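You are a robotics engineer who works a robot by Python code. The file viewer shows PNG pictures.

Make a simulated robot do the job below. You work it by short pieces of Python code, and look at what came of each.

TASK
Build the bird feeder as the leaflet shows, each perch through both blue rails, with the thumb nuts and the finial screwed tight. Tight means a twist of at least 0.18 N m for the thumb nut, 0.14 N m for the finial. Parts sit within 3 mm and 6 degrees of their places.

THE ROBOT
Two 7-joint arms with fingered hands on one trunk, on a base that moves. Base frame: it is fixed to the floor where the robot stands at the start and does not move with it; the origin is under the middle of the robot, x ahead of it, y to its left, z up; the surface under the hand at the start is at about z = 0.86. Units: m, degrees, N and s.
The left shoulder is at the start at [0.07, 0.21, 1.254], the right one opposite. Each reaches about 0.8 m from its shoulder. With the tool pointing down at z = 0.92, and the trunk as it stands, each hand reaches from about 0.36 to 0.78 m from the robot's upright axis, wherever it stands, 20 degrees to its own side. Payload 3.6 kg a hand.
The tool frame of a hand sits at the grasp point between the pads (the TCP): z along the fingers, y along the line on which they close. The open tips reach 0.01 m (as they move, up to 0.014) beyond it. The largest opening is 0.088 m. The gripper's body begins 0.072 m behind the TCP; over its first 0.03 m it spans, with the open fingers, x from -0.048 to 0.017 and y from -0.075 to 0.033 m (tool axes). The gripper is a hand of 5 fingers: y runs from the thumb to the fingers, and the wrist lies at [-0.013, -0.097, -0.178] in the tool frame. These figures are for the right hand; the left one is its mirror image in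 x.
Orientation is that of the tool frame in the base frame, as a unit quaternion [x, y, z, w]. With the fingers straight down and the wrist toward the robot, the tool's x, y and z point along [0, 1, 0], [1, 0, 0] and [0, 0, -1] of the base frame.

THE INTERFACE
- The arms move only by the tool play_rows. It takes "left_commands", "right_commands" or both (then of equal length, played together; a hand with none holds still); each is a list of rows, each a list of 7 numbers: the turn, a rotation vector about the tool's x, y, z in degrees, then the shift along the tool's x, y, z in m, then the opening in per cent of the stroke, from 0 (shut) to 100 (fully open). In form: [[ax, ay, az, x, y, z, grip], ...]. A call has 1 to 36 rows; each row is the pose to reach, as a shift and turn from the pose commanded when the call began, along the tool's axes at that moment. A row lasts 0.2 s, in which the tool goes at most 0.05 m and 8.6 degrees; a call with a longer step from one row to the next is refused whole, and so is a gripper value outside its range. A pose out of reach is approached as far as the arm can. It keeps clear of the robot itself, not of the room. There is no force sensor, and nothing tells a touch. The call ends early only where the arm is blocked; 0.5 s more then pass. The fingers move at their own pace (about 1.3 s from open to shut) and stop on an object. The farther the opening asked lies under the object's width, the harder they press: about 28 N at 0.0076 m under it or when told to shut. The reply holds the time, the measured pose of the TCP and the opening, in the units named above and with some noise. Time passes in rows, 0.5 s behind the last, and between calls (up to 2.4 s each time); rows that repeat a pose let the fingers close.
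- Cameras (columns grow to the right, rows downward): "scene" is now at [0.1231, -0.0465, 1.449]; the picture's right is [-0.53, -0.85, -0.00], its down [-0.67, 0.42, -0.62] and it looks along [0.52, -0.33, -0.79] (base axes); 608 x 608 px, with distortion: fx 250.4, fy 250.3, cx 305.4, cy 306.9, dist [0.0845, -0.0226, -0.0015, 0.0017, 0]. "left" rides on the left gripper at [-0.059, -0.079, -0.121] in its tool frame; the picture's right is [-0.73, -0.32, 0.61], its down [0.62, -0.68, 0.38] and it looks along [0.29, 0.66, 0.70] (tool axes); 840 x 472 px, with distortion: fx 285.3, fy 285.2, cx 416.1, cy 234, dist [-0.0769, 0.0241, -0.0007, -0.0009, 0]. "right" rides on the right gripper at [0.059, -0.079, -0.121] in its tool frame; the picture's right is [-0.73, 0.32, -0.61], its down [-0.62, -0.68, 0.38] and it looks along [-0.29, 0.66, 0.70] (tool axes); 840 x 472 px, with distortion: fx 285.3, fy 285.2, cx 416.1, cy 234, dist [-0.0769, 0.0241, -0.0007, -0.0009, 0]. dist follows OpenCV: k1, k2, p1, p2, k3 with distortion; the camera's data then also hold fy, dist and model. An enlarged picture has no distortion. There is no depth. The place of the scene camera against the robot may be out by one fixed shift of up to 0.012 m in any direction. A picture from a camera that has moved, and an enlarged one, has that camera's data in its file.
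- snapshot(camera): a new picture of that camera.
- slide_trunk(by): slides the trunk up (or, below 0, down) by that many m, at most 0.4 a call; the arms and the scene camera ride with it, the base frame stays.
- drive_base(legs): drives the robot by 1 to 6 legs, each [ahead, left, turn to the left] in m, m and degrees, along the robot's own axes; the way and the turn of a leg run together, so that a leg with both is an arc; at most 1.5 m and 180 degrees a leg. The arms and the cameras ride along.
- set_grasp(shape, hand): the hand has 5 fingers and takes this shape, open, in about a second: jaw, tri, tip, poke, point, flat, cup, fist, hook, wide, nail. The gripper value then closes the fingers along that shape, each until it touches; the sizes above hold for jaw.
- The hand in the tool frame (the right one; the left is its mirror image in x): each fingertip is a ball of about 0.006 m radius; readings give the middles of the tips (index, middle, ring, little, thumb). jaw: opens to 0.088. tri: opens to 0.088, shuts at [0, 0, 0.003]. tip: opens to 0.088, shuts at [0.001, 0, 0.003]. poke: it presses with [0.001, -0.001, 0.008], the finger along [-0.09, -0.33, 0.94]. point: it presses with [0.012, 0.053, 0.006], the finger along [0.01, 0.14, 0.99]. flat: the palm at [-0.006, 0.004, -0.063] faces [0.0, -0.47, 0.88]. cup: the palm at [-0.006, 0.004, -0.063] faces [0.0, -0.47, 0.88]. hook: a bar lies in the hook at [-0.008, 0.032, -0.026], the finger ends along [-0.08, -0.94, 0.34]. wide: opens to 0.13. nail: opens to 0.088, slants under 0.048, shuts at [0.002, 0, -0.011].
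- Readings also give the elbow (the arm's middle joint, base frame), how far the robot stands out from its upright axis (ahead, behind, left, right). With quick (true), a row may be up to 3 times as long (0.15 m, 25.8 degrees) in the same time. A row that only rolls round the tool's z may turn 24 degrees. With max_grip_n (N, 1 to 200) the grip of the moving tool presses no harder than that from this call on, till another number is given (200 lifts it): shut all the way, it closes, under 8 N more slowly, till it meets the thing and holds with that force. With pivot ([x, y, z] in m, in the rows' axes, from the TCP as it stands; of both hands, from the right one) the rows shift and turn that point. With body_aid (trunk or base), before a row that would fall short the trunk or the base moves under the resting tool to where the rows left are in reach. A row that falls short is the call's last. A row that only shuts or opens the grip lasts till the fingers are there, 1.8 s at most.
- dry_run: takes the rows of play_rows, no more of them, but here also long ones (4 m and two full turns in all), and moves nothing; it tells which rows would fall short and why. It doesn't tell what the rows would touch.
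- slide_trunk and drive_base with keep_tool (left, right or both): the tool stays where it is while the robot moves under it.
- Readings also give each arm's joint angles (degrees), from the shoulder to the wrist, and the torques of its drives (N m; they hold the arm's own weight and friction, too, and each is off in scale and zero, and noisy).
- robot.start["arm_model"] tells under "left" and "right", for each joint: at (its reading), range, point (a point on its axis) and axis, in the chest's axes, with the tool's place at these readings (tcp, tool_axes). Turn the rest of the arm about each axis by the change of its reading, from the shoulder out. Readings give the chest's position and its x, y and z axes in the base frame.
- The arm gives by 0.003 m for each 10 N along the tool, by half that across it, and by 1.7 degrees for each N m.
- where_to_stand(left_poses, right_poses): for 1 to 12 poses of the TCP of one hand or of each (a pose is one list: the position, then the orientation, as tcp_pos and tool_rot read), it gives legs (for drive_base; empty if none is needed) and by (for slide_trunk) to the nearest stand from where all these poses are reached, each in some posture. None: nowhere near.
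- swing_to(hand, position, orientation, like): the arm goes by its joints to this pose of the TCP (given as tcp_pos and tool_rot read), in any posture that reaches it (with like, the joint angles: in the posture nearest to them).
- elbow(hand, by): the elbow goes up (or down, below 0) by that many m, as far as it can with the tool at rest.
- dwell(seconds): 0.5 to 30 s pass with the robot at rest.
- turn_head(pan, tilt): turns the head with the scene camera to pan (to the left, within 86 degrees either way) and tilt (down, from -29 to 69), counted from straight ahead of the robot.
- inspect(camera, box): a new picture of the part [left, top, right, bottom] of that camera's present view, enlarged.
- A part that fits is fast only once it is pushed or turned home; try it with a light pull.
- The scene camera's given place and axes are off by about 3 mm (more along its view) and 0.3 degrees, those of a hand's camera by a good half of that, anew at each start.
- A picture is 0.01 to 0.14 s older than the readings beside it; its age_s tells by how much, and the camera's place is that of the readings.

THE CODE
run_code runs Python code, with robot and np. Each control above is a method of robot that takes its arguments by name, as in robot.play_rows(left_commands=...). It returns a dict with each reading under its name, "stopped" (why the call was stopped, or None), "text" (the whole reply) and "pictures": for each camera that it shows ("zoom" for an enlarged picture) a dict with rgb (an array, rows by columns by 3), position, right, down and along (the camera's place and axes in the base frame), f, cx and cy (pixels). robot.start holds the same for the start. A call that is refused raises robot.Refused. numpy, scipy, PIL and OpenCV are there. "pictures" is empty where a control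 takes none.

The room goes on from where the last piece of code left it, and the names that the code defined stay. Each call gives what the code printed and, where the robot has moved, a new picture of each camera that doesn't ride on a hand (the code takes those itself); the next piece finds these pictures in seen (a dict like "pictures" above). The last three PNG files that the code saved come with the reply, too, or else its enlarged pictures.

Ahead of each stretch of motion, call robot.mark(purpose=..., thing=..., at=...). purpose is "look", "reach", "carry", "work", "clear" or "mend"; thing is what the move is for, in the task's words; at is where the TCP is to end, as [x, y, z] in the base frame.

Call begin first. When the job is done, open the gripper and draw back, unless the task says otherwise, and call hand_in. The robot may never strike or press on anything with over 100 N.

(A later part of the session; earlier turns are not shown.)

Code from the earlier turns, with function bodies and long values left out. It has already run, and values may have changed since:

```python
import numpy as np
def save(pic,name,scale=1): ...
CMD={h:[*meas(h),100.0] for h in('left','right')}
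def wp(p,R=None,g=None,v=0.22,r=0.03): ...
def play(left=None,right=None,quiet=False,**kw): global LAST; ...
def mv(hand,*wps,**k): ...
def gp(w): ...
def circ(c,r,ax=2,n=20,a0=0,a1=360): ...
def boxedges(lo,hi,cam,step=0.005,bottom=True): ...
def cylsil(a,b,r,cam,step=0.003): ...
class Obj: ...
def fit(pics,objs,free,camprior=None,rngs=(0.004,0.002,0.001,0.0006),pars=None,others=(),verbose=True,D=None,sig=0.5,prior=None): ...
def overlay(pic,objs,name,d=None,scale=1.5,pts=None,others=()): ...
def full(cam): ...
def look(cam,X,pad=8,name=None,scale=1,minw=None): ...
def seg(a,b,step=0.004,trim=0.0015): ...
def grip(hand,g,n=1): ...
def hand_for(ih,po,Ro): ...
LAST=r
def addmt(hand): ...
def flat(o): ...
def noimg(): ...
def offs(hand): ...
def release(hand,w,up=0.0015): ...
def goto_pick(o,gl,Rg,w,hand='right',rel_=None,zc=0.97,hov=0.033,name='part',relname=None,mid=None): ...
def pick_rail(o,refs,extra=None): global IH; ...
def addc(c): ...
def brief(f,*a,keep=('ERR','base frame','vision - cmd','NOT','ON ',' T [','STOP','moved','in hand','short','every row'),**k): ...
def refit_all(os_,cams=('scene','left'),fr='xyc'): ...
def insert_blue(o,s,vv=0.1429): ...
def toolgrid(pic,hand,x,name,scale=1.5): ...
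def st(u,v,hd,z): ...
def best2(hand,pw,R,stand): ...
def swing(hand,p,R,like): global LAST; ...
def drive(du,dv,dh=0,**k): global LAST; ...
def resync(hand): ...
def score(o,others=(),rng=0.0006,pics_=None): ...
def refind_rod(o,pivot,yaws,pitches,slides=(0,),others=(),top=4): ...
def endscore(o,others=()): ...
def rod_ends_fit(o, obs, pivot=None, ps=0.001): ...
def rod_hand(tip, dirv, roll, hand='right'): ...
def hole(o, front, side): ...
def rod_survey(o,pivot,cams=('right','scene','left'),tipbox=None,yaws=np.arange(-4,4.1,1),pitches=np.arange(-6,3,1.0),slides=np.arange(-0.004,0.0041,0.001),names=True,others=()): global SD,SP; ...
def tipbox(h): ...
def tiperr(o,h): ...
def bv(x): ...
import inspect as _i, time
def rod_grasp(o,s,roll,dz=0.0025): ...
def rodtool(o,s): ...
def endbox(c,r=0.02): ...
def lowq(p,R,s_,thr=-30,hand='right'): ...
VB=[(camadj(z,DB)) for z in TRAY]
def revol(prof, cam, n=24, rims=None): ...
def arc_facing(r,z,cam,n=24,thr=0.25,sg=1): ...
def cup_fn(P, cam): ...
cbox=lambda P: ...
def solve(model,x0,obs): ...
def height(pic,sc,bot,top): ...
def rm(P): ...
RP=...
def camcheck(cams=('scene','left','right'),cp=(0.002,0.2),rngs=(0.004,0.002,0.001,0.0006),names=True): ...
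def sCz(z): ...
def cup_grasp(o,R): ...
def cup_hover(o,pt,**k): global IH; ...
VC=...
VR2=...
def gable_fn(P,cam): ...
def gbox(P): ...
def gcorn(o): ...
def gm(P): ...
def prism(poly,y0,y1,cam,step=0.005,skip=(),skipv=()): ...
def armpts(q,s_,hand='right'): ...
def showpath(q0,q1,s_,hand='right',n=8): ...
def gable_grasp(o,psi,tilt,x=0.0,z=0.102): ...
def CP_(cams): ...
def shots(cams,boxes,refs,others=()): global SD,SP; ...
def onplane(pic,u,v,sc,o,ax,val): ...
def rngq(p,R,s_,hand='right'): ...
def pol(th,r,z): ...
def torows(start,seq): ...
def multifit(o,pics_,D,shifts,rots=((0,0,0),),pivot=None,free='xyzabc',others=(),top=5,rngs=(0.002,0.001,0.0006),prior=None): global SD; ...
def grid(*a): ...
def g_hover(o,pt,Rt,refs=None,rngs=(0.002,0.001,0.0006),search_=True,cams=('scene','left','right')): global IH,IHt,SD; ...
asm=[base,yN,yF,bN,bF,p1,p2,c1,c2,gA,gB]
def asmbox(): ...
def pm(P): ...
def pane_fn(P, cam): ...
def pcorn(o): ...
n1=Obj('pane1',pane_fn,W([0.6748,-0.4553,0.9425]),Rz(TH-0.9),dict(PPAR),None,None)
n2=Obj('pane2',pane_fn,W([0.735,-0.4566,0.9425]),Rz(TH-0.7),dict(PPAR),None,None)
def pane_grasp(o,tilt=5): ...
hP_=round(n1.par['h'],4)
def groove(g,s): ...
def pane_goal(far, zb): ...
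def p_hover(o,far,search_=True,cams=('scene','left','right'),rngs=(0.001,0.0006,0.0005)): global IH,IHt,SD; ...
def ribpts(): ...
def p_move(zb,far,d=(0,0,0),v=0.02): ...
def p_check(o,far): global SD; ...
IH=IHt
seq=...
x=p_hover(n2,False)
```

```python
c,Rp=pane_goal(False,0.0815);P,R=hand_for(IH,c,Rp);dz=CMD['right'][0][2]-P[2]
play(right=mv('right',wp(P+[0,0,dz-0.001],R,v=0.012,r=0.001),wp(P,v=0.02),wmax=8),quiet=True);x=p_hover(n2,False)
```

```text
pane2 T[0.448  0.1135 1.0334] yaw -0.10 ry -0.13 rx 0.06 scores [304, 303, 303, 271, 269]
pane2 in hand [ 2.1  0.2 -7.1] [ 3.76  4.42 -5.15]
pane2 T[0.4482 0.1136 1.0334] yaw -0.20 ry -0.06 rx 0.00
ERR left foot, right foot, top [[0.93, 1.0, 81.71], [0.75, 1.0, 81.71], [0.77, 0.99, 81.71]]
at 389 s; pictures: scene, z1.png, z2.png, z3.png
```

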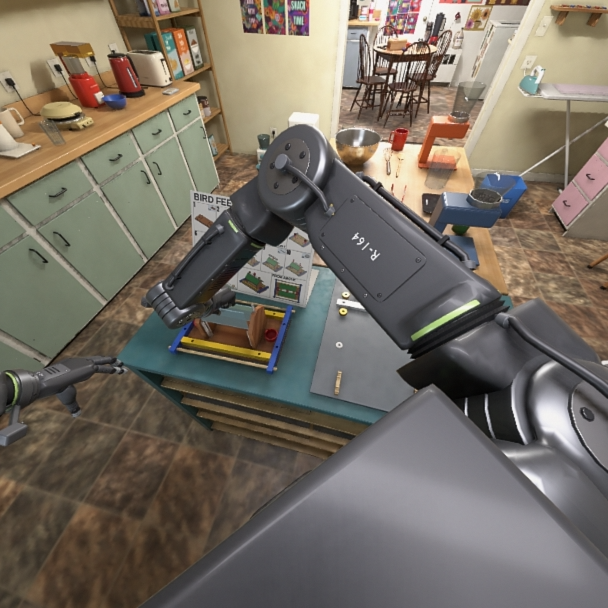

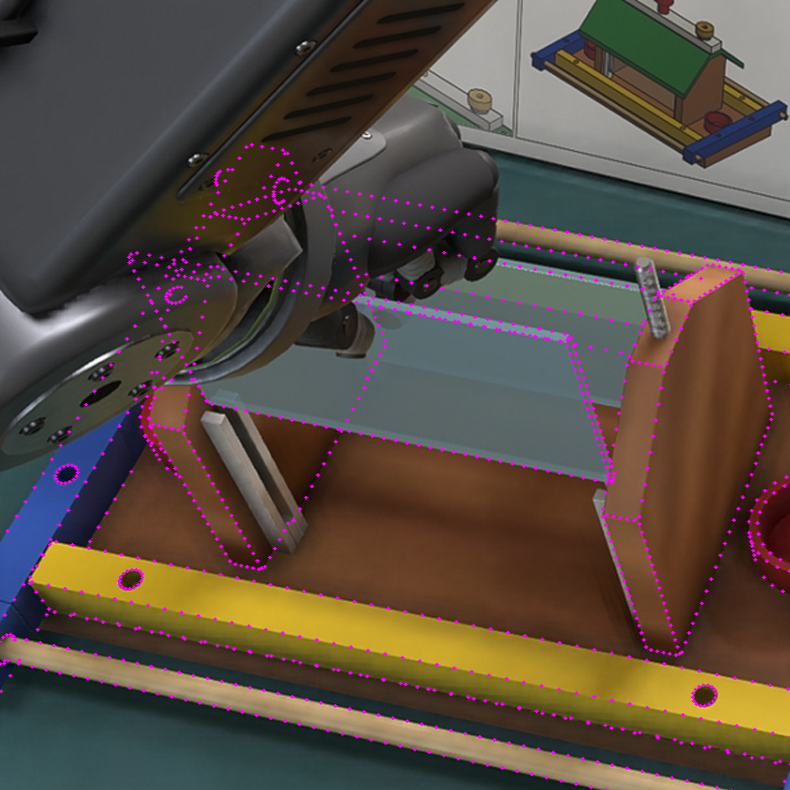

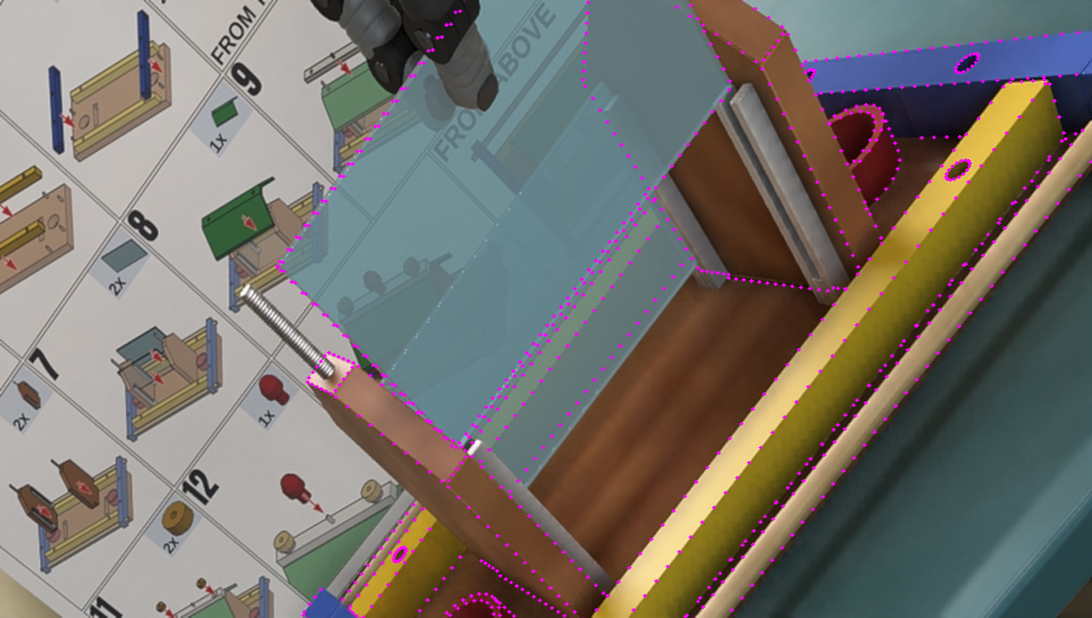

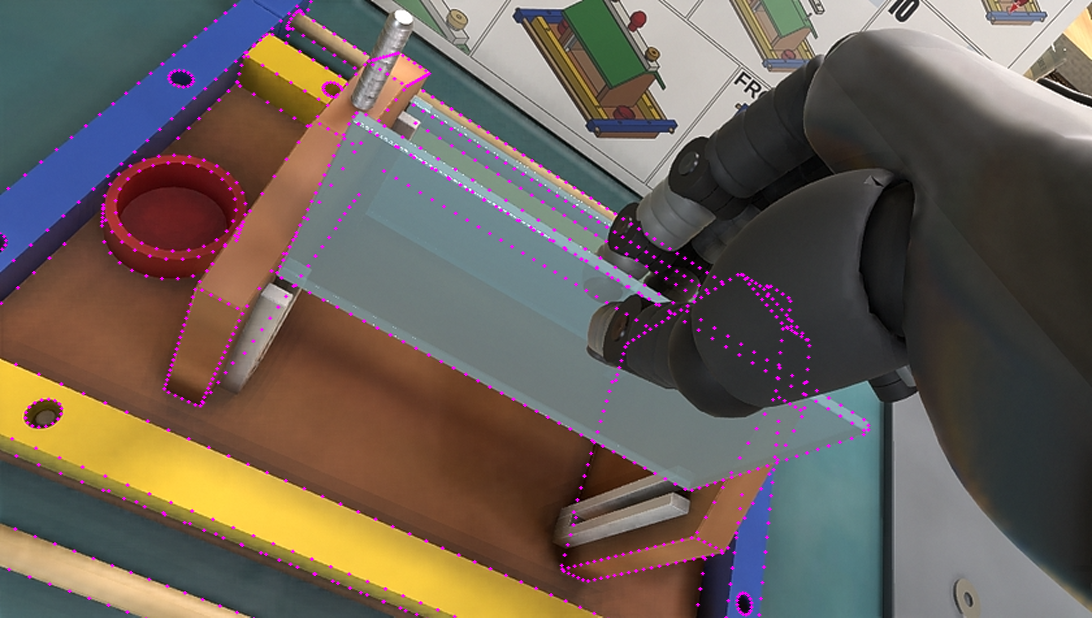

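```python
p_move(0.081,False,d=(0.0002,0.0002,0),v=0.01);x=p_hover(n2,False,search_=False)
```

```text
pane2 in hand [ 1.1 -0.4 -7.1] [ 3.76  4.34 -5.02]
pane2 T[0.4469 0.1119 1.0324] yaw -0.13 ry -0.08 rx 0.13
ERR left foot, right foot, top [[-0.38, -0.49, 80.94], [-0.39, -0.49, 80.64], [-0.49, -0.66, 80.79]]
at 389 s; pictures: scene, z1.png, z2.png, z3.png
```

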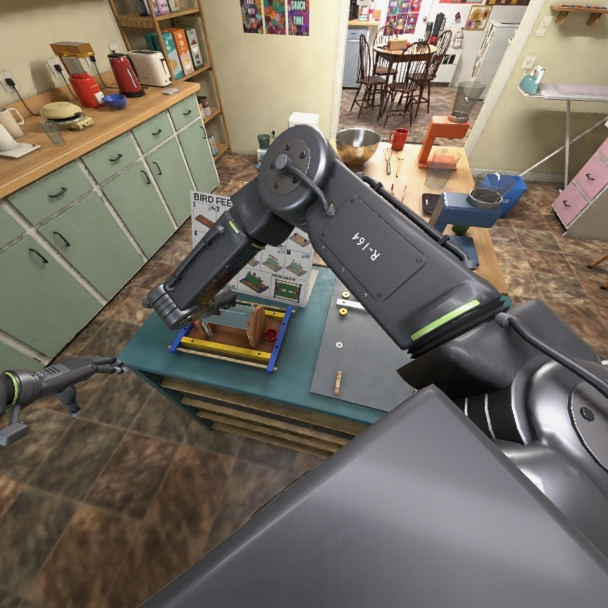

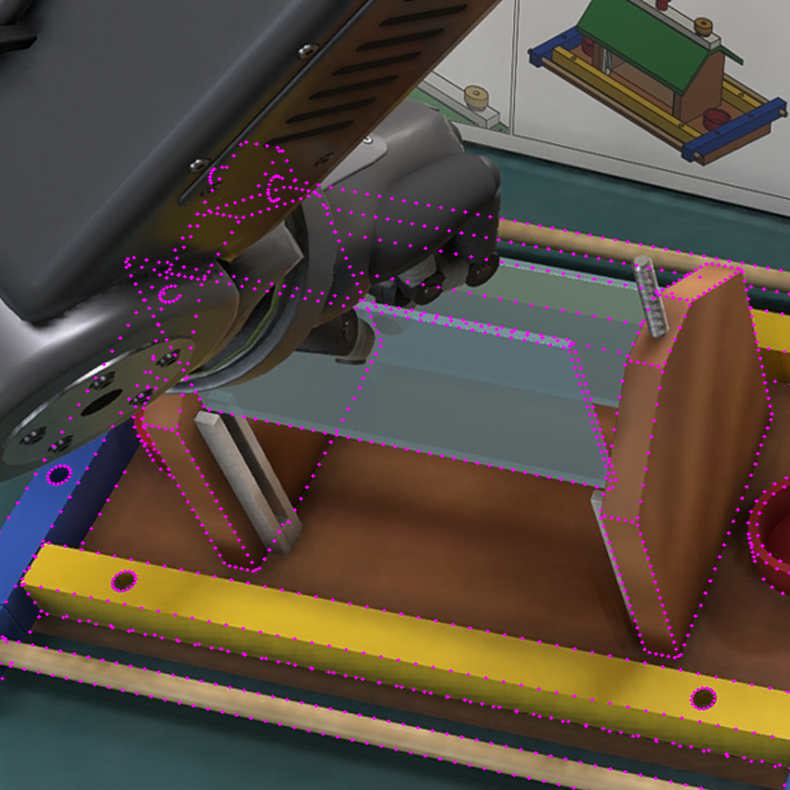

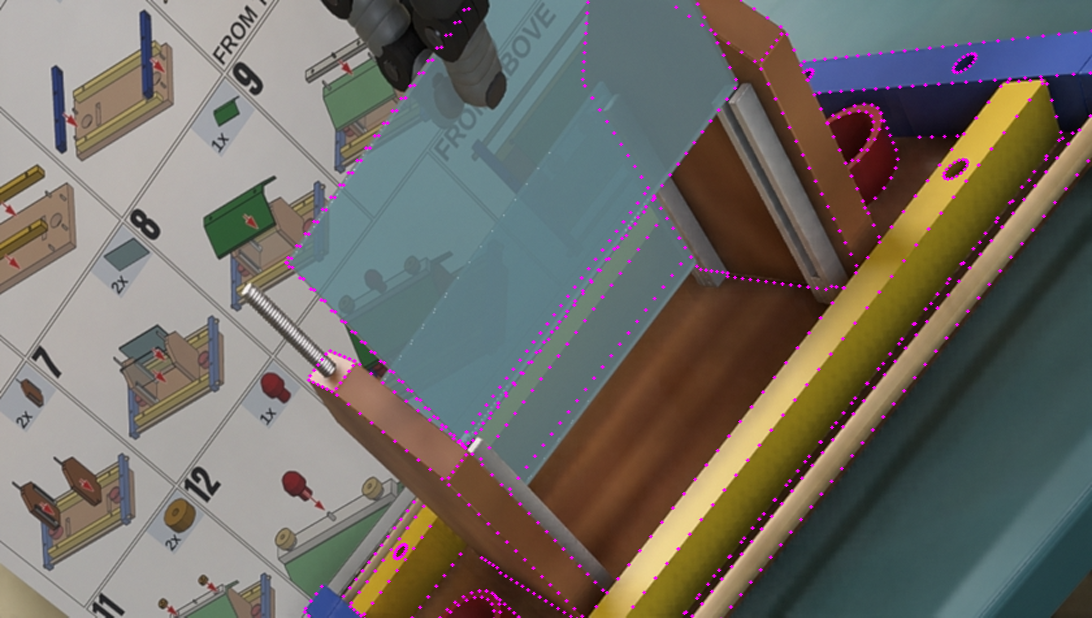

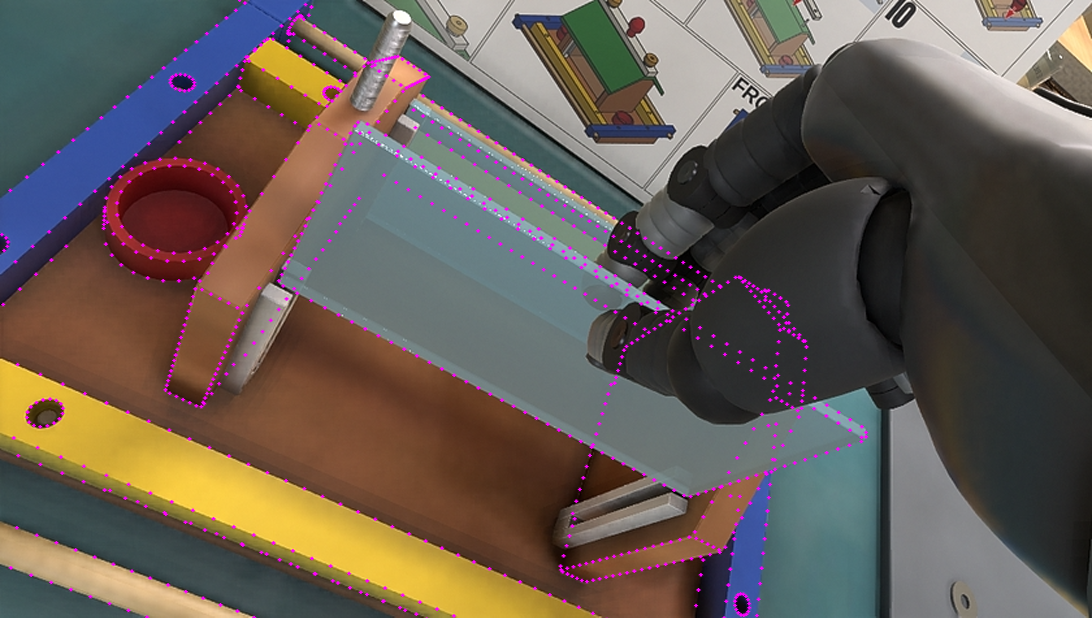

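```python
P,R,g=CMD['right'];play(right=mv('right',wp(P+bv([0.0001,0.0001,-0.0058]),v=0.01)),quiet=True);x=p_hover(n2,False,search_=False)
```

```text
pane2 in hand [ 1.3 -0.6 -7.4] [ 3.65  4.25 -4.4 ]
pane2 T[0.4468 0.1122 1.027 ] yaw -0.25 ry -0.16 rx 0.75
ERR left foot, right foot, top [[-0.2, 0.52, 76.22], [-0.5, 0.53, 74.43], [-0.55, -0.43, 75.32]]
at 391 s; pictures: scene, z1.png, z2.png, z3.png
```

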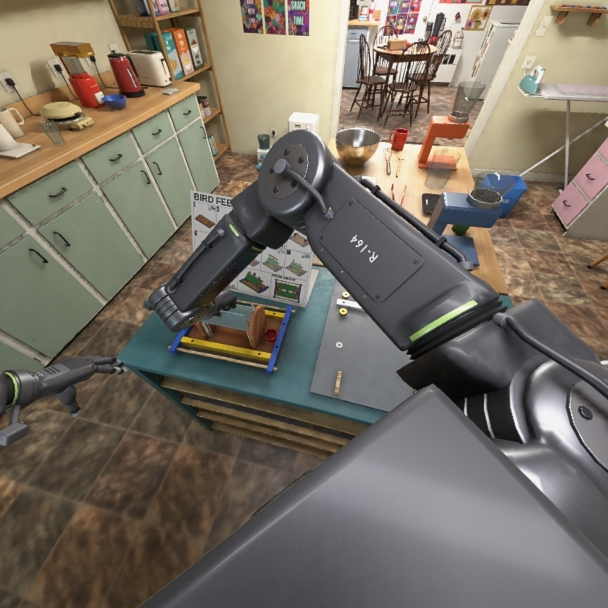

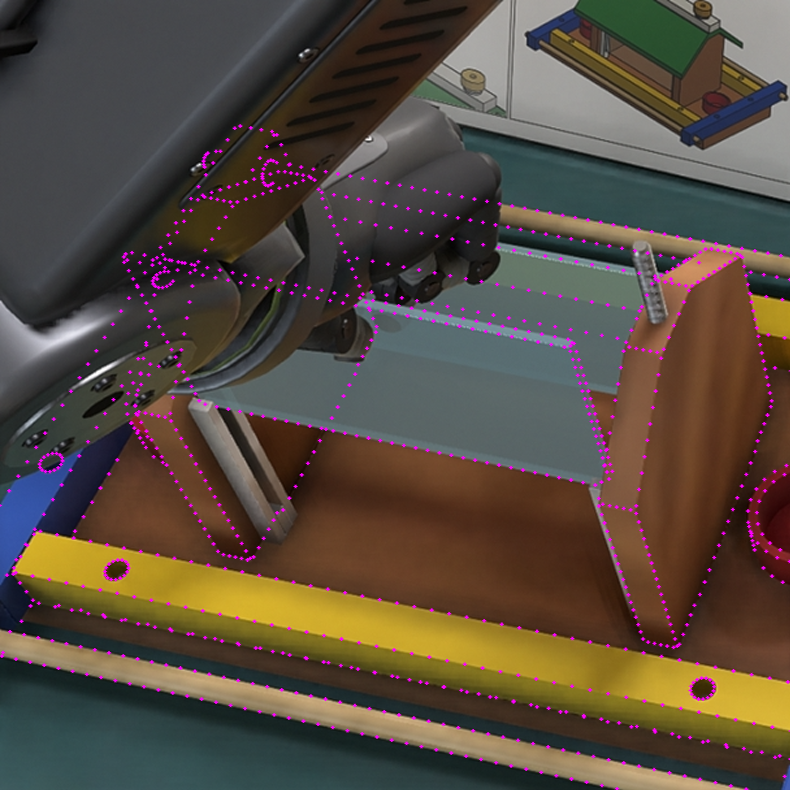

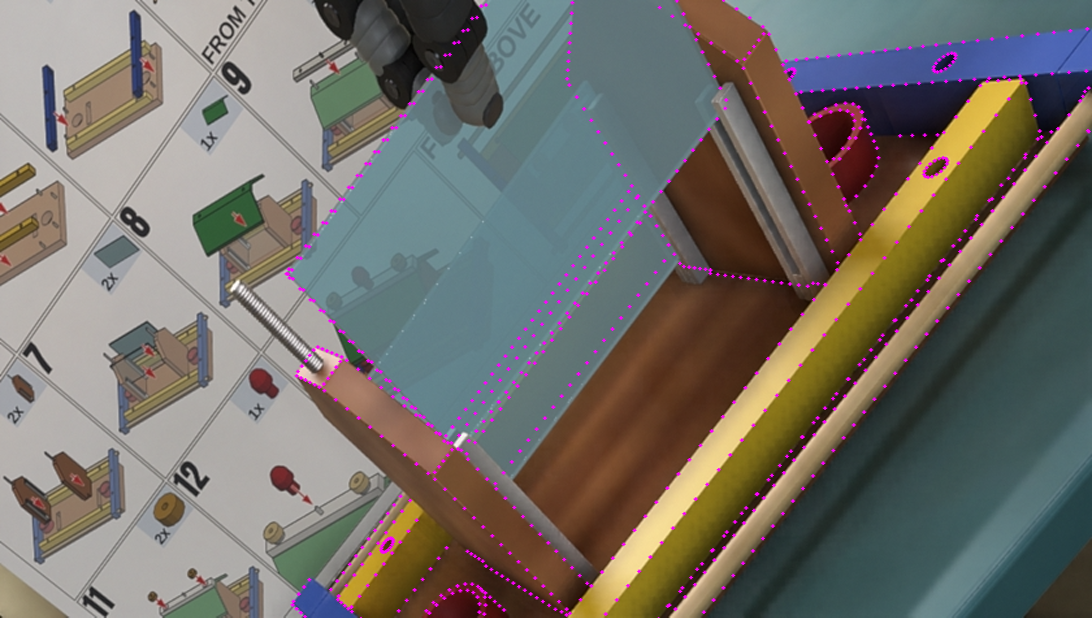

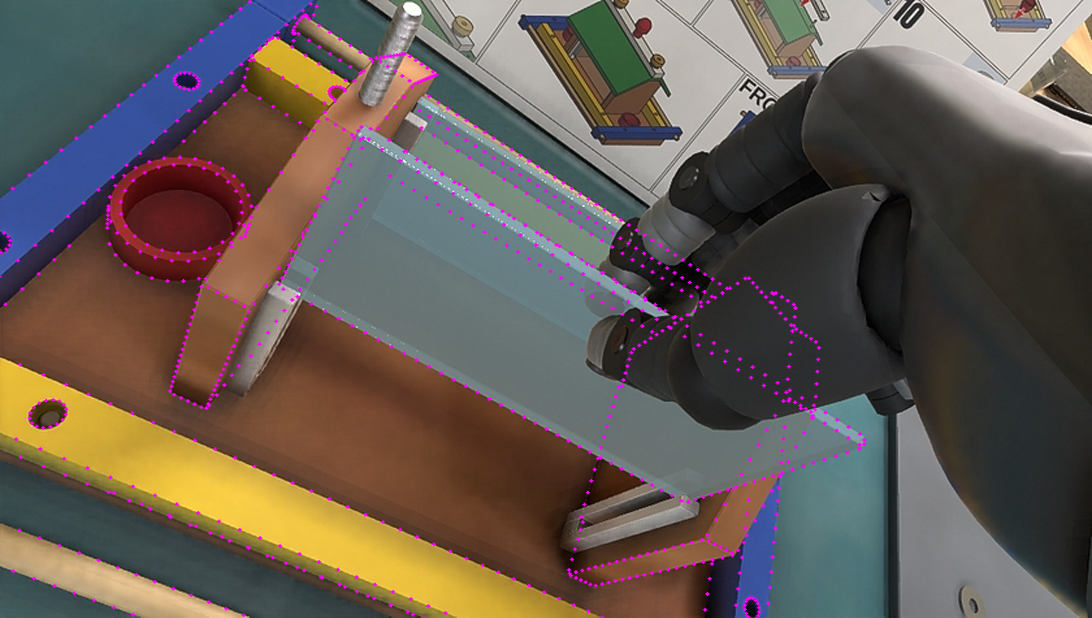

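```python
c,Rg=pane_goal(False,0.079)
L=c+Rg@np.array([0,0.068,-hP_]);Rr=c+Rg@np.array([0,-0.068,-hP_])
bx=lambda p,r:np.array([p+np.array([a,b,c_])*r for a in(-1,1) for b in(-1,1) for c_ in(-1,1)])
for j,(cam,p) in enumerate((('scene',L),('right',L),('right',Rr))):
    full(cam);z=look(cam,bx(p,0.012),pad=4);save(z,f'z{j+1}.png')
print(LAST.keys())
```

```text
dict_keys(['stopped', 'text', 'time', 'left_tcp_pos', 'left_tool_rot', 'left_opening', 'left_shape', 'left_fingertips', 'left_joint angles', 'left_joint torques', 'left_elbow', 'right_tcp_pos', 'right_tool_rot', 'right_opening', 'right_shape', 'right_fingertips', 'right_joint angles', 'right_joint torques', 'right_elbow', "right joints allow a turn about the tool's z of", 'trunk travel left (down, up)', 'robot x, y, heading', 'stands out', 'chest position', 'chest axes', 'head pan, tilt', 'pictures'])
at 391 s; pictures: z1.png, z2.png, z3.png
```

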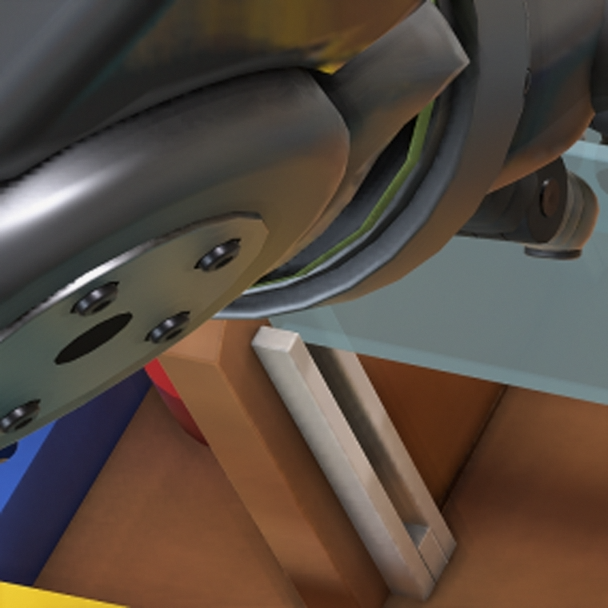

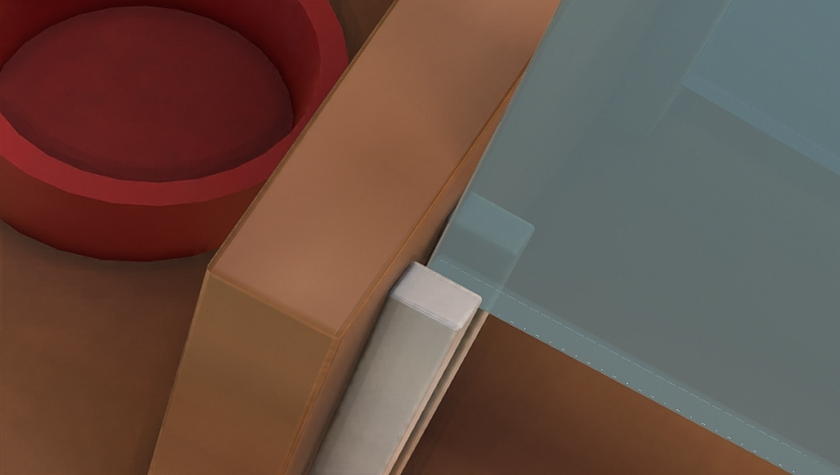

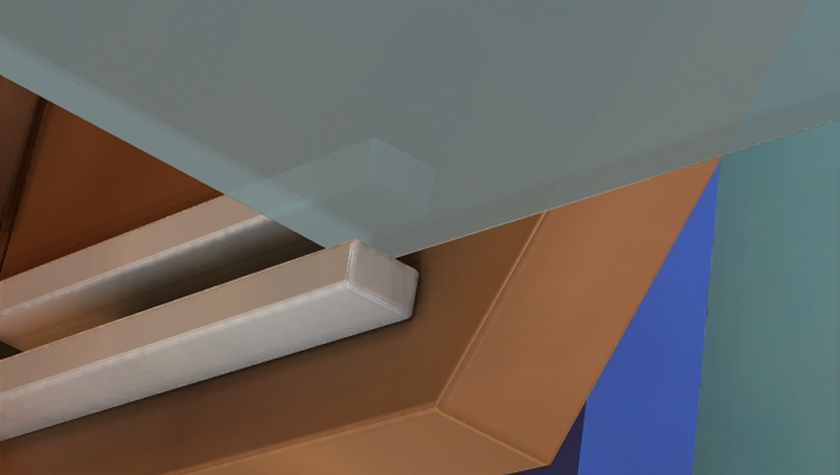

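```python
P,R,g=CMD['right'];play(right=mv('right',wp(P+bv([0.0002,0.0002,-0.031]),v=0.025)),quiet=True,max_grip_n=4);x=p_hover(n2,False,search_=False);print(np.round(LAST['right_joint torques'],1))
```

```text
pane2 in hand [ 1.2  0.5 -6.6] [ 3.29  3.01 -4.77]
pane2 T[0.4481 0.1123 0.9953] yaw -0.72 ry -1.37 rx 0.42
ERR left foot, right foot, top [[3.21, 0.19, 44.18], [1.81, 0.2, 43.19], [0.76, -0.32, 43.66]]
[20.4  0.1  2.7 -1.6 -0.3 -0.3  0.1]
at 392 s; pictures: scene, z1.png, z2.png, z3.png
```

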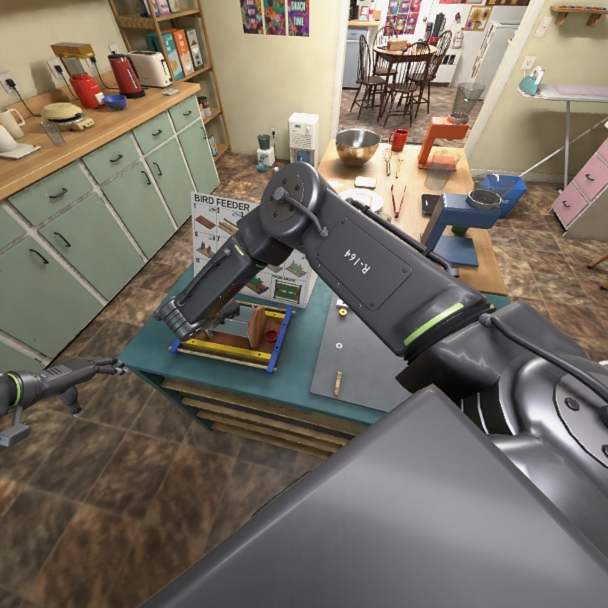

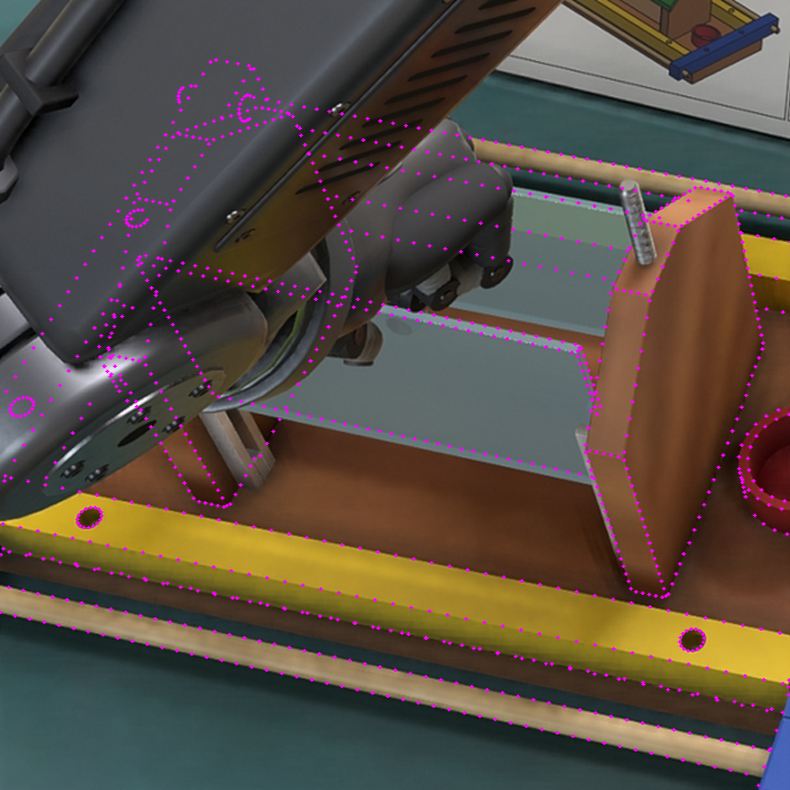

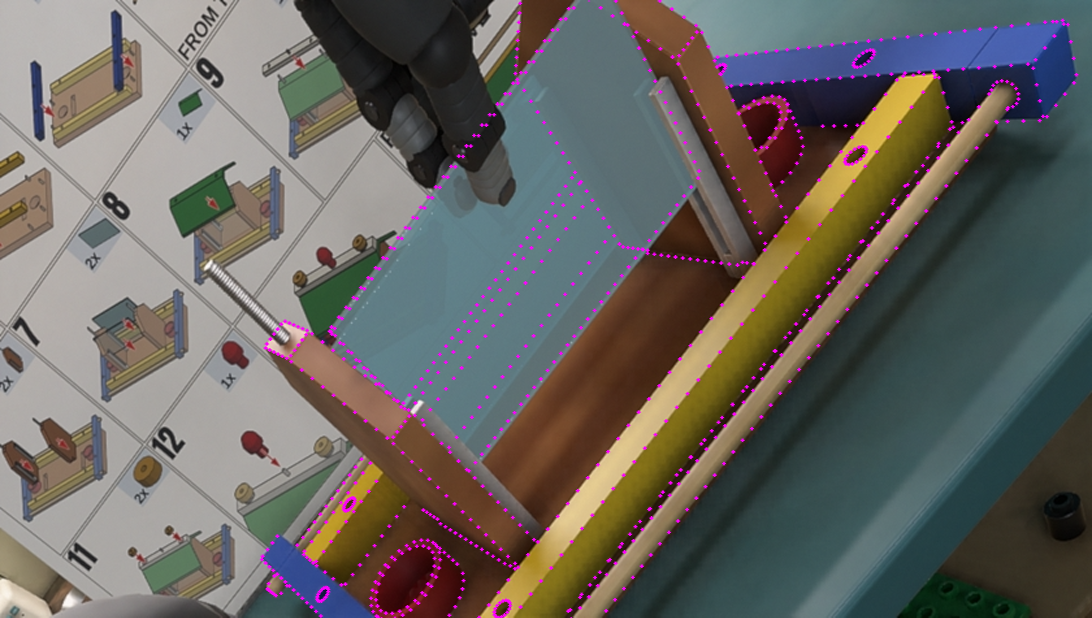

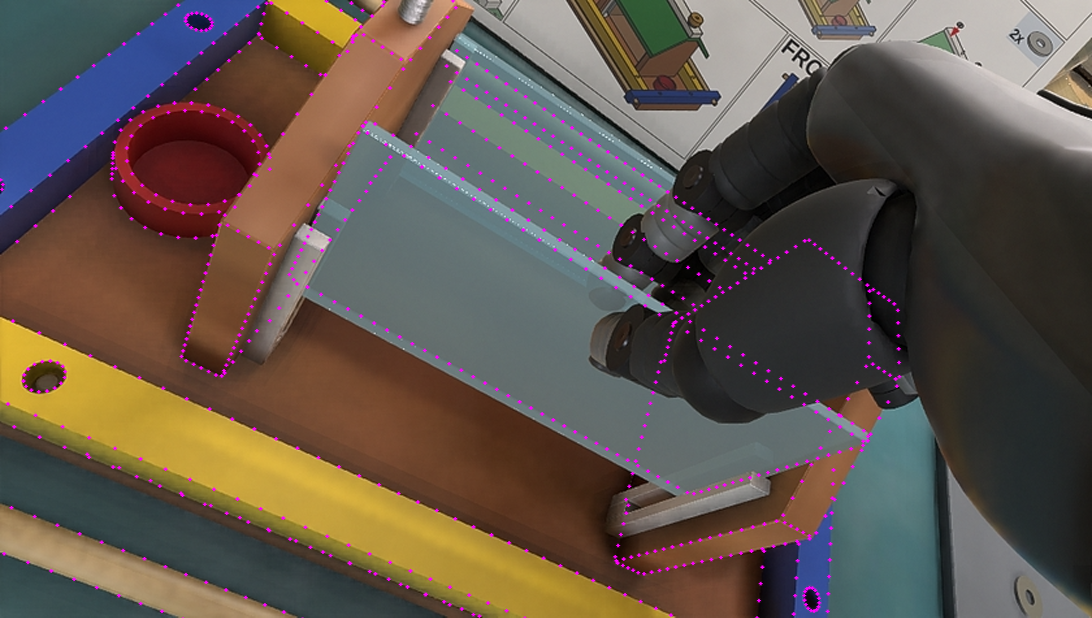

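```python
P,R,g=CMD['right'];play(right=mv('right',wp(P+bv([-0.0004,0.0,-0.029]),v=0.03,r=0.001),wp(P+bv([-0.0004,0.0,-0.0335]),v=0.008)),quiet=True);print(np.round(LAST['right_joint torques'],1));x=p_hover(n2,False,search_=False)
```

```text
[19.  -0.2  2.8 -1.2 -0.2 -0.1 -0. ]
pane2 in hand [ 2.1  0.5 -8.7] [ 3.7   2.95 -5.28]
pane2 T[0.4476 0.113  0.9639] yaw -0.31 ry -1.46 rx -0.13
ERR left foot, right foot, top [[2.33, 0.25, 12.14], [1.87, 0.25, 12.44], [0.23, 0.41, 12.27]]
at 394 s; pictures: scene, z1.png, z2.png, z3.png
```

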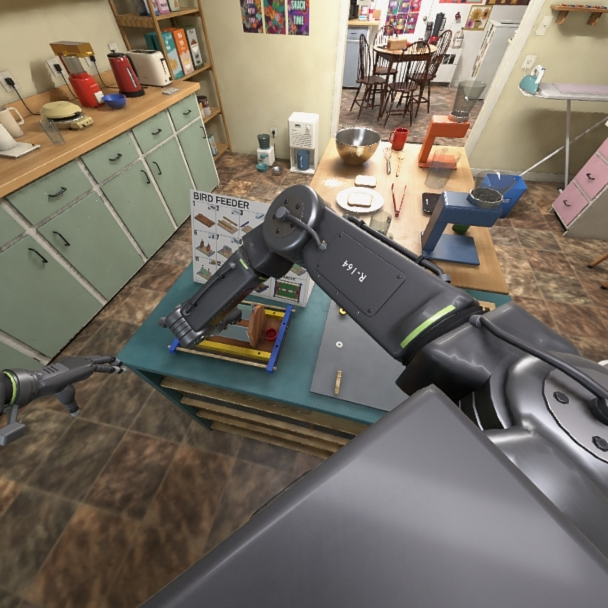

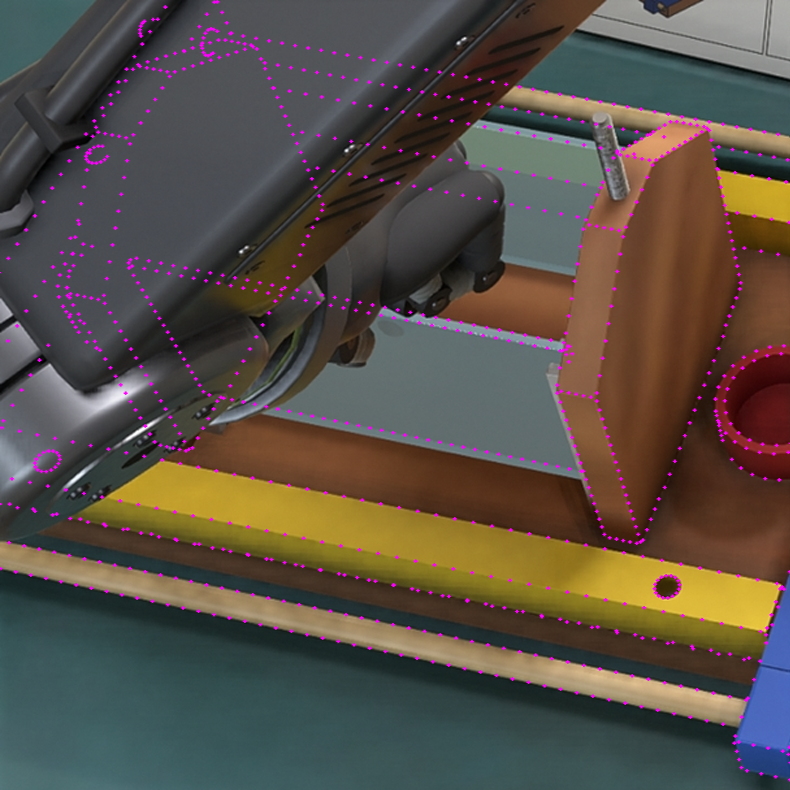

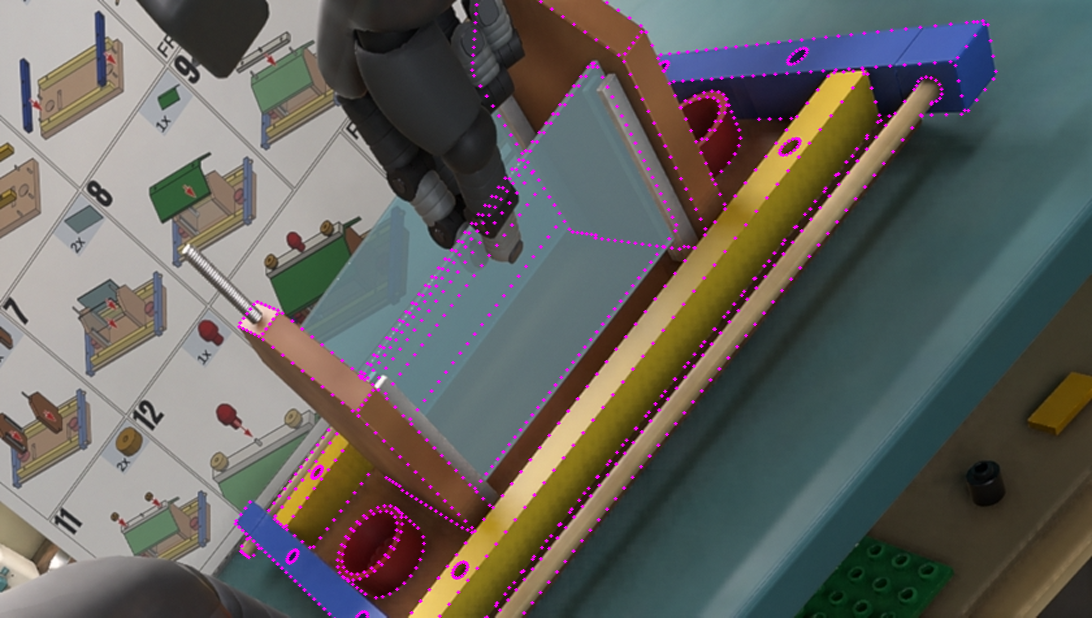

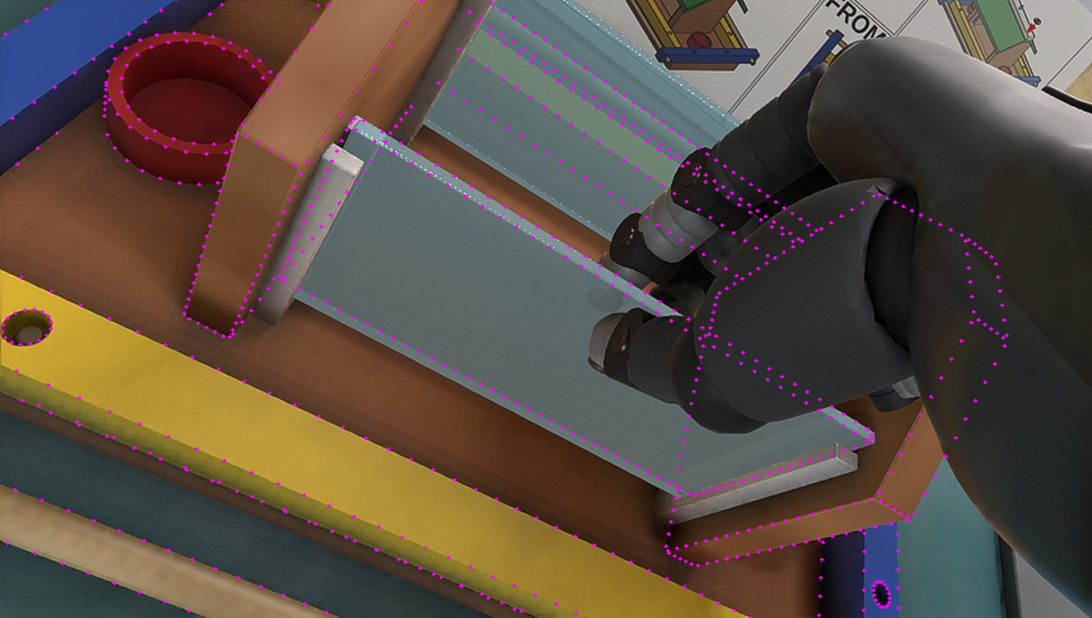

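```python
robot.mark(purpose="clear",thing="pane",at=[float(x) for x in CMD['right'][0]+[0,0,0.105]])
play(right=grip('right',gp(0.024),1),quiet=True);print(LAST['right_opening']);p_check(n2,False)
```

```text
0.0253
pane [[-0.62, 0.09, 11.98], [-0.75, 0.09, 12.2], [-0.54, 0.2, 12.09]]
gableA T[0.4838 0.1878 0.8785] yaw -0.50 ry 0.02 rx 0.13 gableB T[0.4833 0.0372 0.8787] yaw 179.72 ry 0.11 rx -0.00
at 396 s; pictures: scene, z1.png, z2.png, z3.png
```

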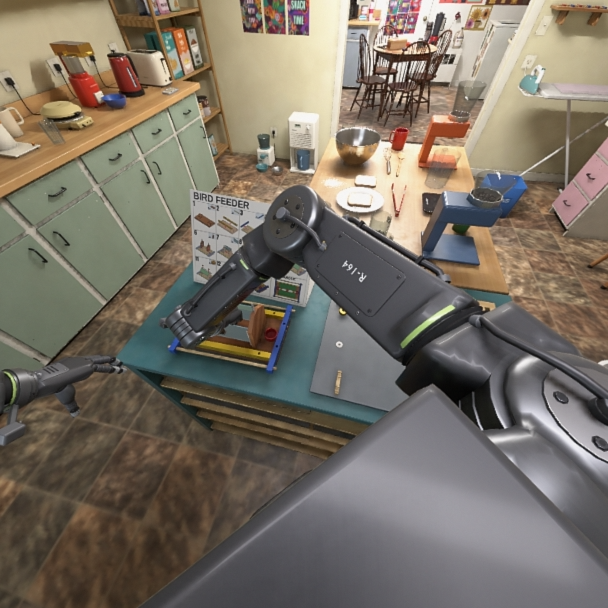

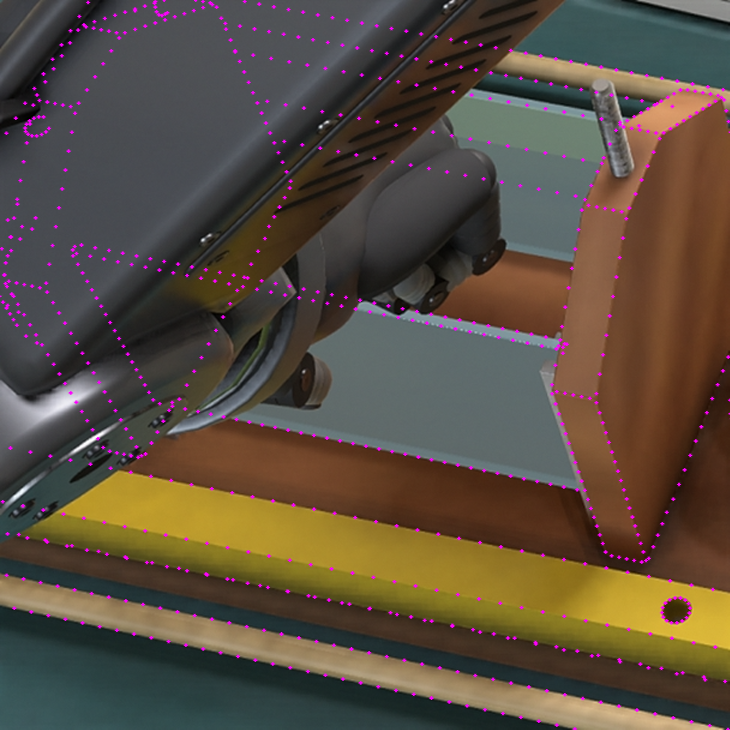

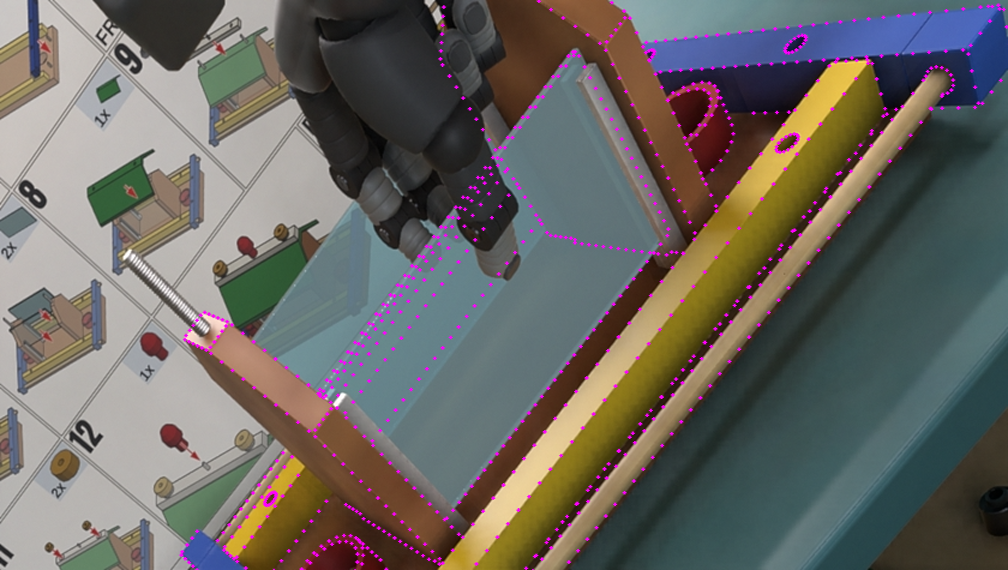

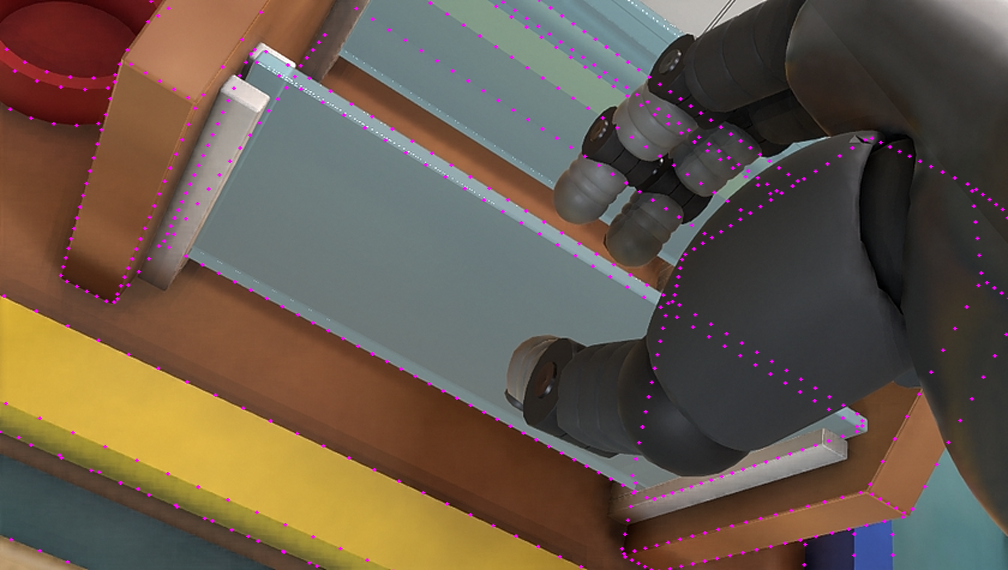

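```python
asm.append(n1) if False else None
print(robot.start['arm_model']['right'])
print(LAST['text'])
```

```text
{'at': [-66.39, 66.4, 95.46, 125.74, 90.36, -80.94, 12.33], 'range': [[-66.0, 170.0], [-23.0, 147.0], [-147.0, 147.0], [2.0, 144.0], [-164.0, 164.0], [-81.0, 81.0], [-172.0, 172.0]], 'point': [[0.0676, -0.1401, 0.0005], [0.0676, -0.208, 0.0007], [0.0338, -0.2924, -0.014], [-0.0217, -0.5008, -0.035], [0.0634, -0.5094, 0.012], [0.2339, -0.4673, 0.1036], [0.2674, -0.4673, 0.0599]], 'axis': [[0.0, -1.0, 0.0018], [-0.4023, 0.0016, 0.9155], [-0.3665, -0.9167, -0.1594], [-0.4803, 0.0397, 0.8762], [0.8609, 0.2127, 0.4622], [0.171, -0.9765, 0.1309], [0.6087, 0.0003, -0.7934]], 'slides': [False, False, False, False, False, False, False], 'tcp': [0.3323, -0.4547, -0.0734], 'tool_axes': [[-0.0016, 1.0, -0.0008], [1.0, 0.0016, 0.0087], [0.0087, -0.0008, -1.0]]}
time: 396.2
left_tcp_pos: [0.294, 0.1872, 1.0014]
left_tool_rot: [0.88, 0.475, 0.001, 0.001]
left_opening: 0.0877
left_shape: jaw
left_fingertips: [[-0.0047, 0.0494, 0.0015], [0.0087, 0.0499, 0.0024], [0.0237, 0.0503, -0.0006], [0.0366, 0.0478, -0.015], [0.001, -0.0495, 0.0006]]
left_joint angles: [85.4, 57.0, -111.5, 97.9, 102.9, -30.6, -30.0]
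left_joint torques: [10.8, 0.37, 6.41, 0.69, 0.17, 0.43, 0.07]
left_elbow: [-0.0452, 0.2977, 1.303]
right_tcp_pos: [0.4597, -0.0403, 0.9536]
right_tool_rot: [0.832, 0.551, 0.061, 0.004]
right_opening: 0.0253
right_shape: tri
right_fingertips: [[0.0082, 0.0184, 0.0027], [-0.0084, 0.0183, 0.0031], [-0.0214, -0.0062, -0.0475], [-0.0308, -0.0073, -0.051], [-0.0009, -0.0192, 0.0021]]
right_joint angles: [90.7, 4.3, -132.4, 81.8, 59.9, -73.9, 144.3]
right_joint torques: [20.93, 0.39, 2.81, -1.29, -0.25, -0.31, 0.02]
right_elbow: [0.3552, -0.2484, 1.3151]
right joints allow a turn about the tool's z of: [50.0, -190.0]
trunk travel left (down, up): [-0.866, 0.074]
robot x, y, heading: [-0.077, -0.2219, 25.6]
stands out: [0.6, 0.267, 0.527, 0.282]
chest position: [-0.0756, -0.2211, 1.3297]
chest axes: [[0.9004, 0.4351, -0.0032], [-0.4351, 0.9004, -0.0011], [0.0024, 0.0024, 1.0]]
head pan, tilt: [-32.0, 51.7]
at 396 s; pictures: none, as the robot has not moved
```

```python
print(type(RP),RP if not isinstance(RP,dict) else RP.keys())
for nm in ['VB','VC','VR','VR2']:
    V=globals()[nm];print(nm,type(V),len(V),type(V[0]))
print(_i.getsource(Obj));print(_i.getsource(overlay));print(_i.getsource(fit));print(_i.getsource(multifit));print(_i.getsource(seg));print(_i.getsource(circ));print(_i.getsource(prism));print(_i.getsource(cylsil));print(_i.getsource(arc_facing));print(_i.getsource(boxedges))
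g=lambda v:v[0] if isinstance(v,tuple) else v
save(g(VB[5]),'z1.png');save(g(VC[2]),'z2.png');save(g(VR2[3]),'z3.png')
```

```text
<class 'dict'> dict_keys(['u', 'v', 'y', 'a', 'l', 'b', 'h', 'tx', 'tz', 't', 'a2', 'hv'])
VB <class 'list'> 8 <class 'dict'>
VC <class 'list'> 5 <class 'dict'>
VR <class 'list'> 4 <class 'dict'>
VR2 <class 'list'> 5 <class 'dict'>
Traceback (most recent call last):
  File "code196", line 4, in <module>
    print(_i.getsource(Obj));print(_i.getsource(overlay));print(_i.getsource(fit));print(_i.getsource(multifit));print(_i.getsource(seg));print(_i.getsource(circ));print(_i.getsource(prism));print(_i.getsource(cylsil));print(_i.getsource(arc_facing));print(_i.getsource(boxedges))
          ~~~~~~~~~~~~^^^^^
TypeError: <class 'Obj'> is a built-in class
at 396 s; pictures: none, as the robot has not moved
```

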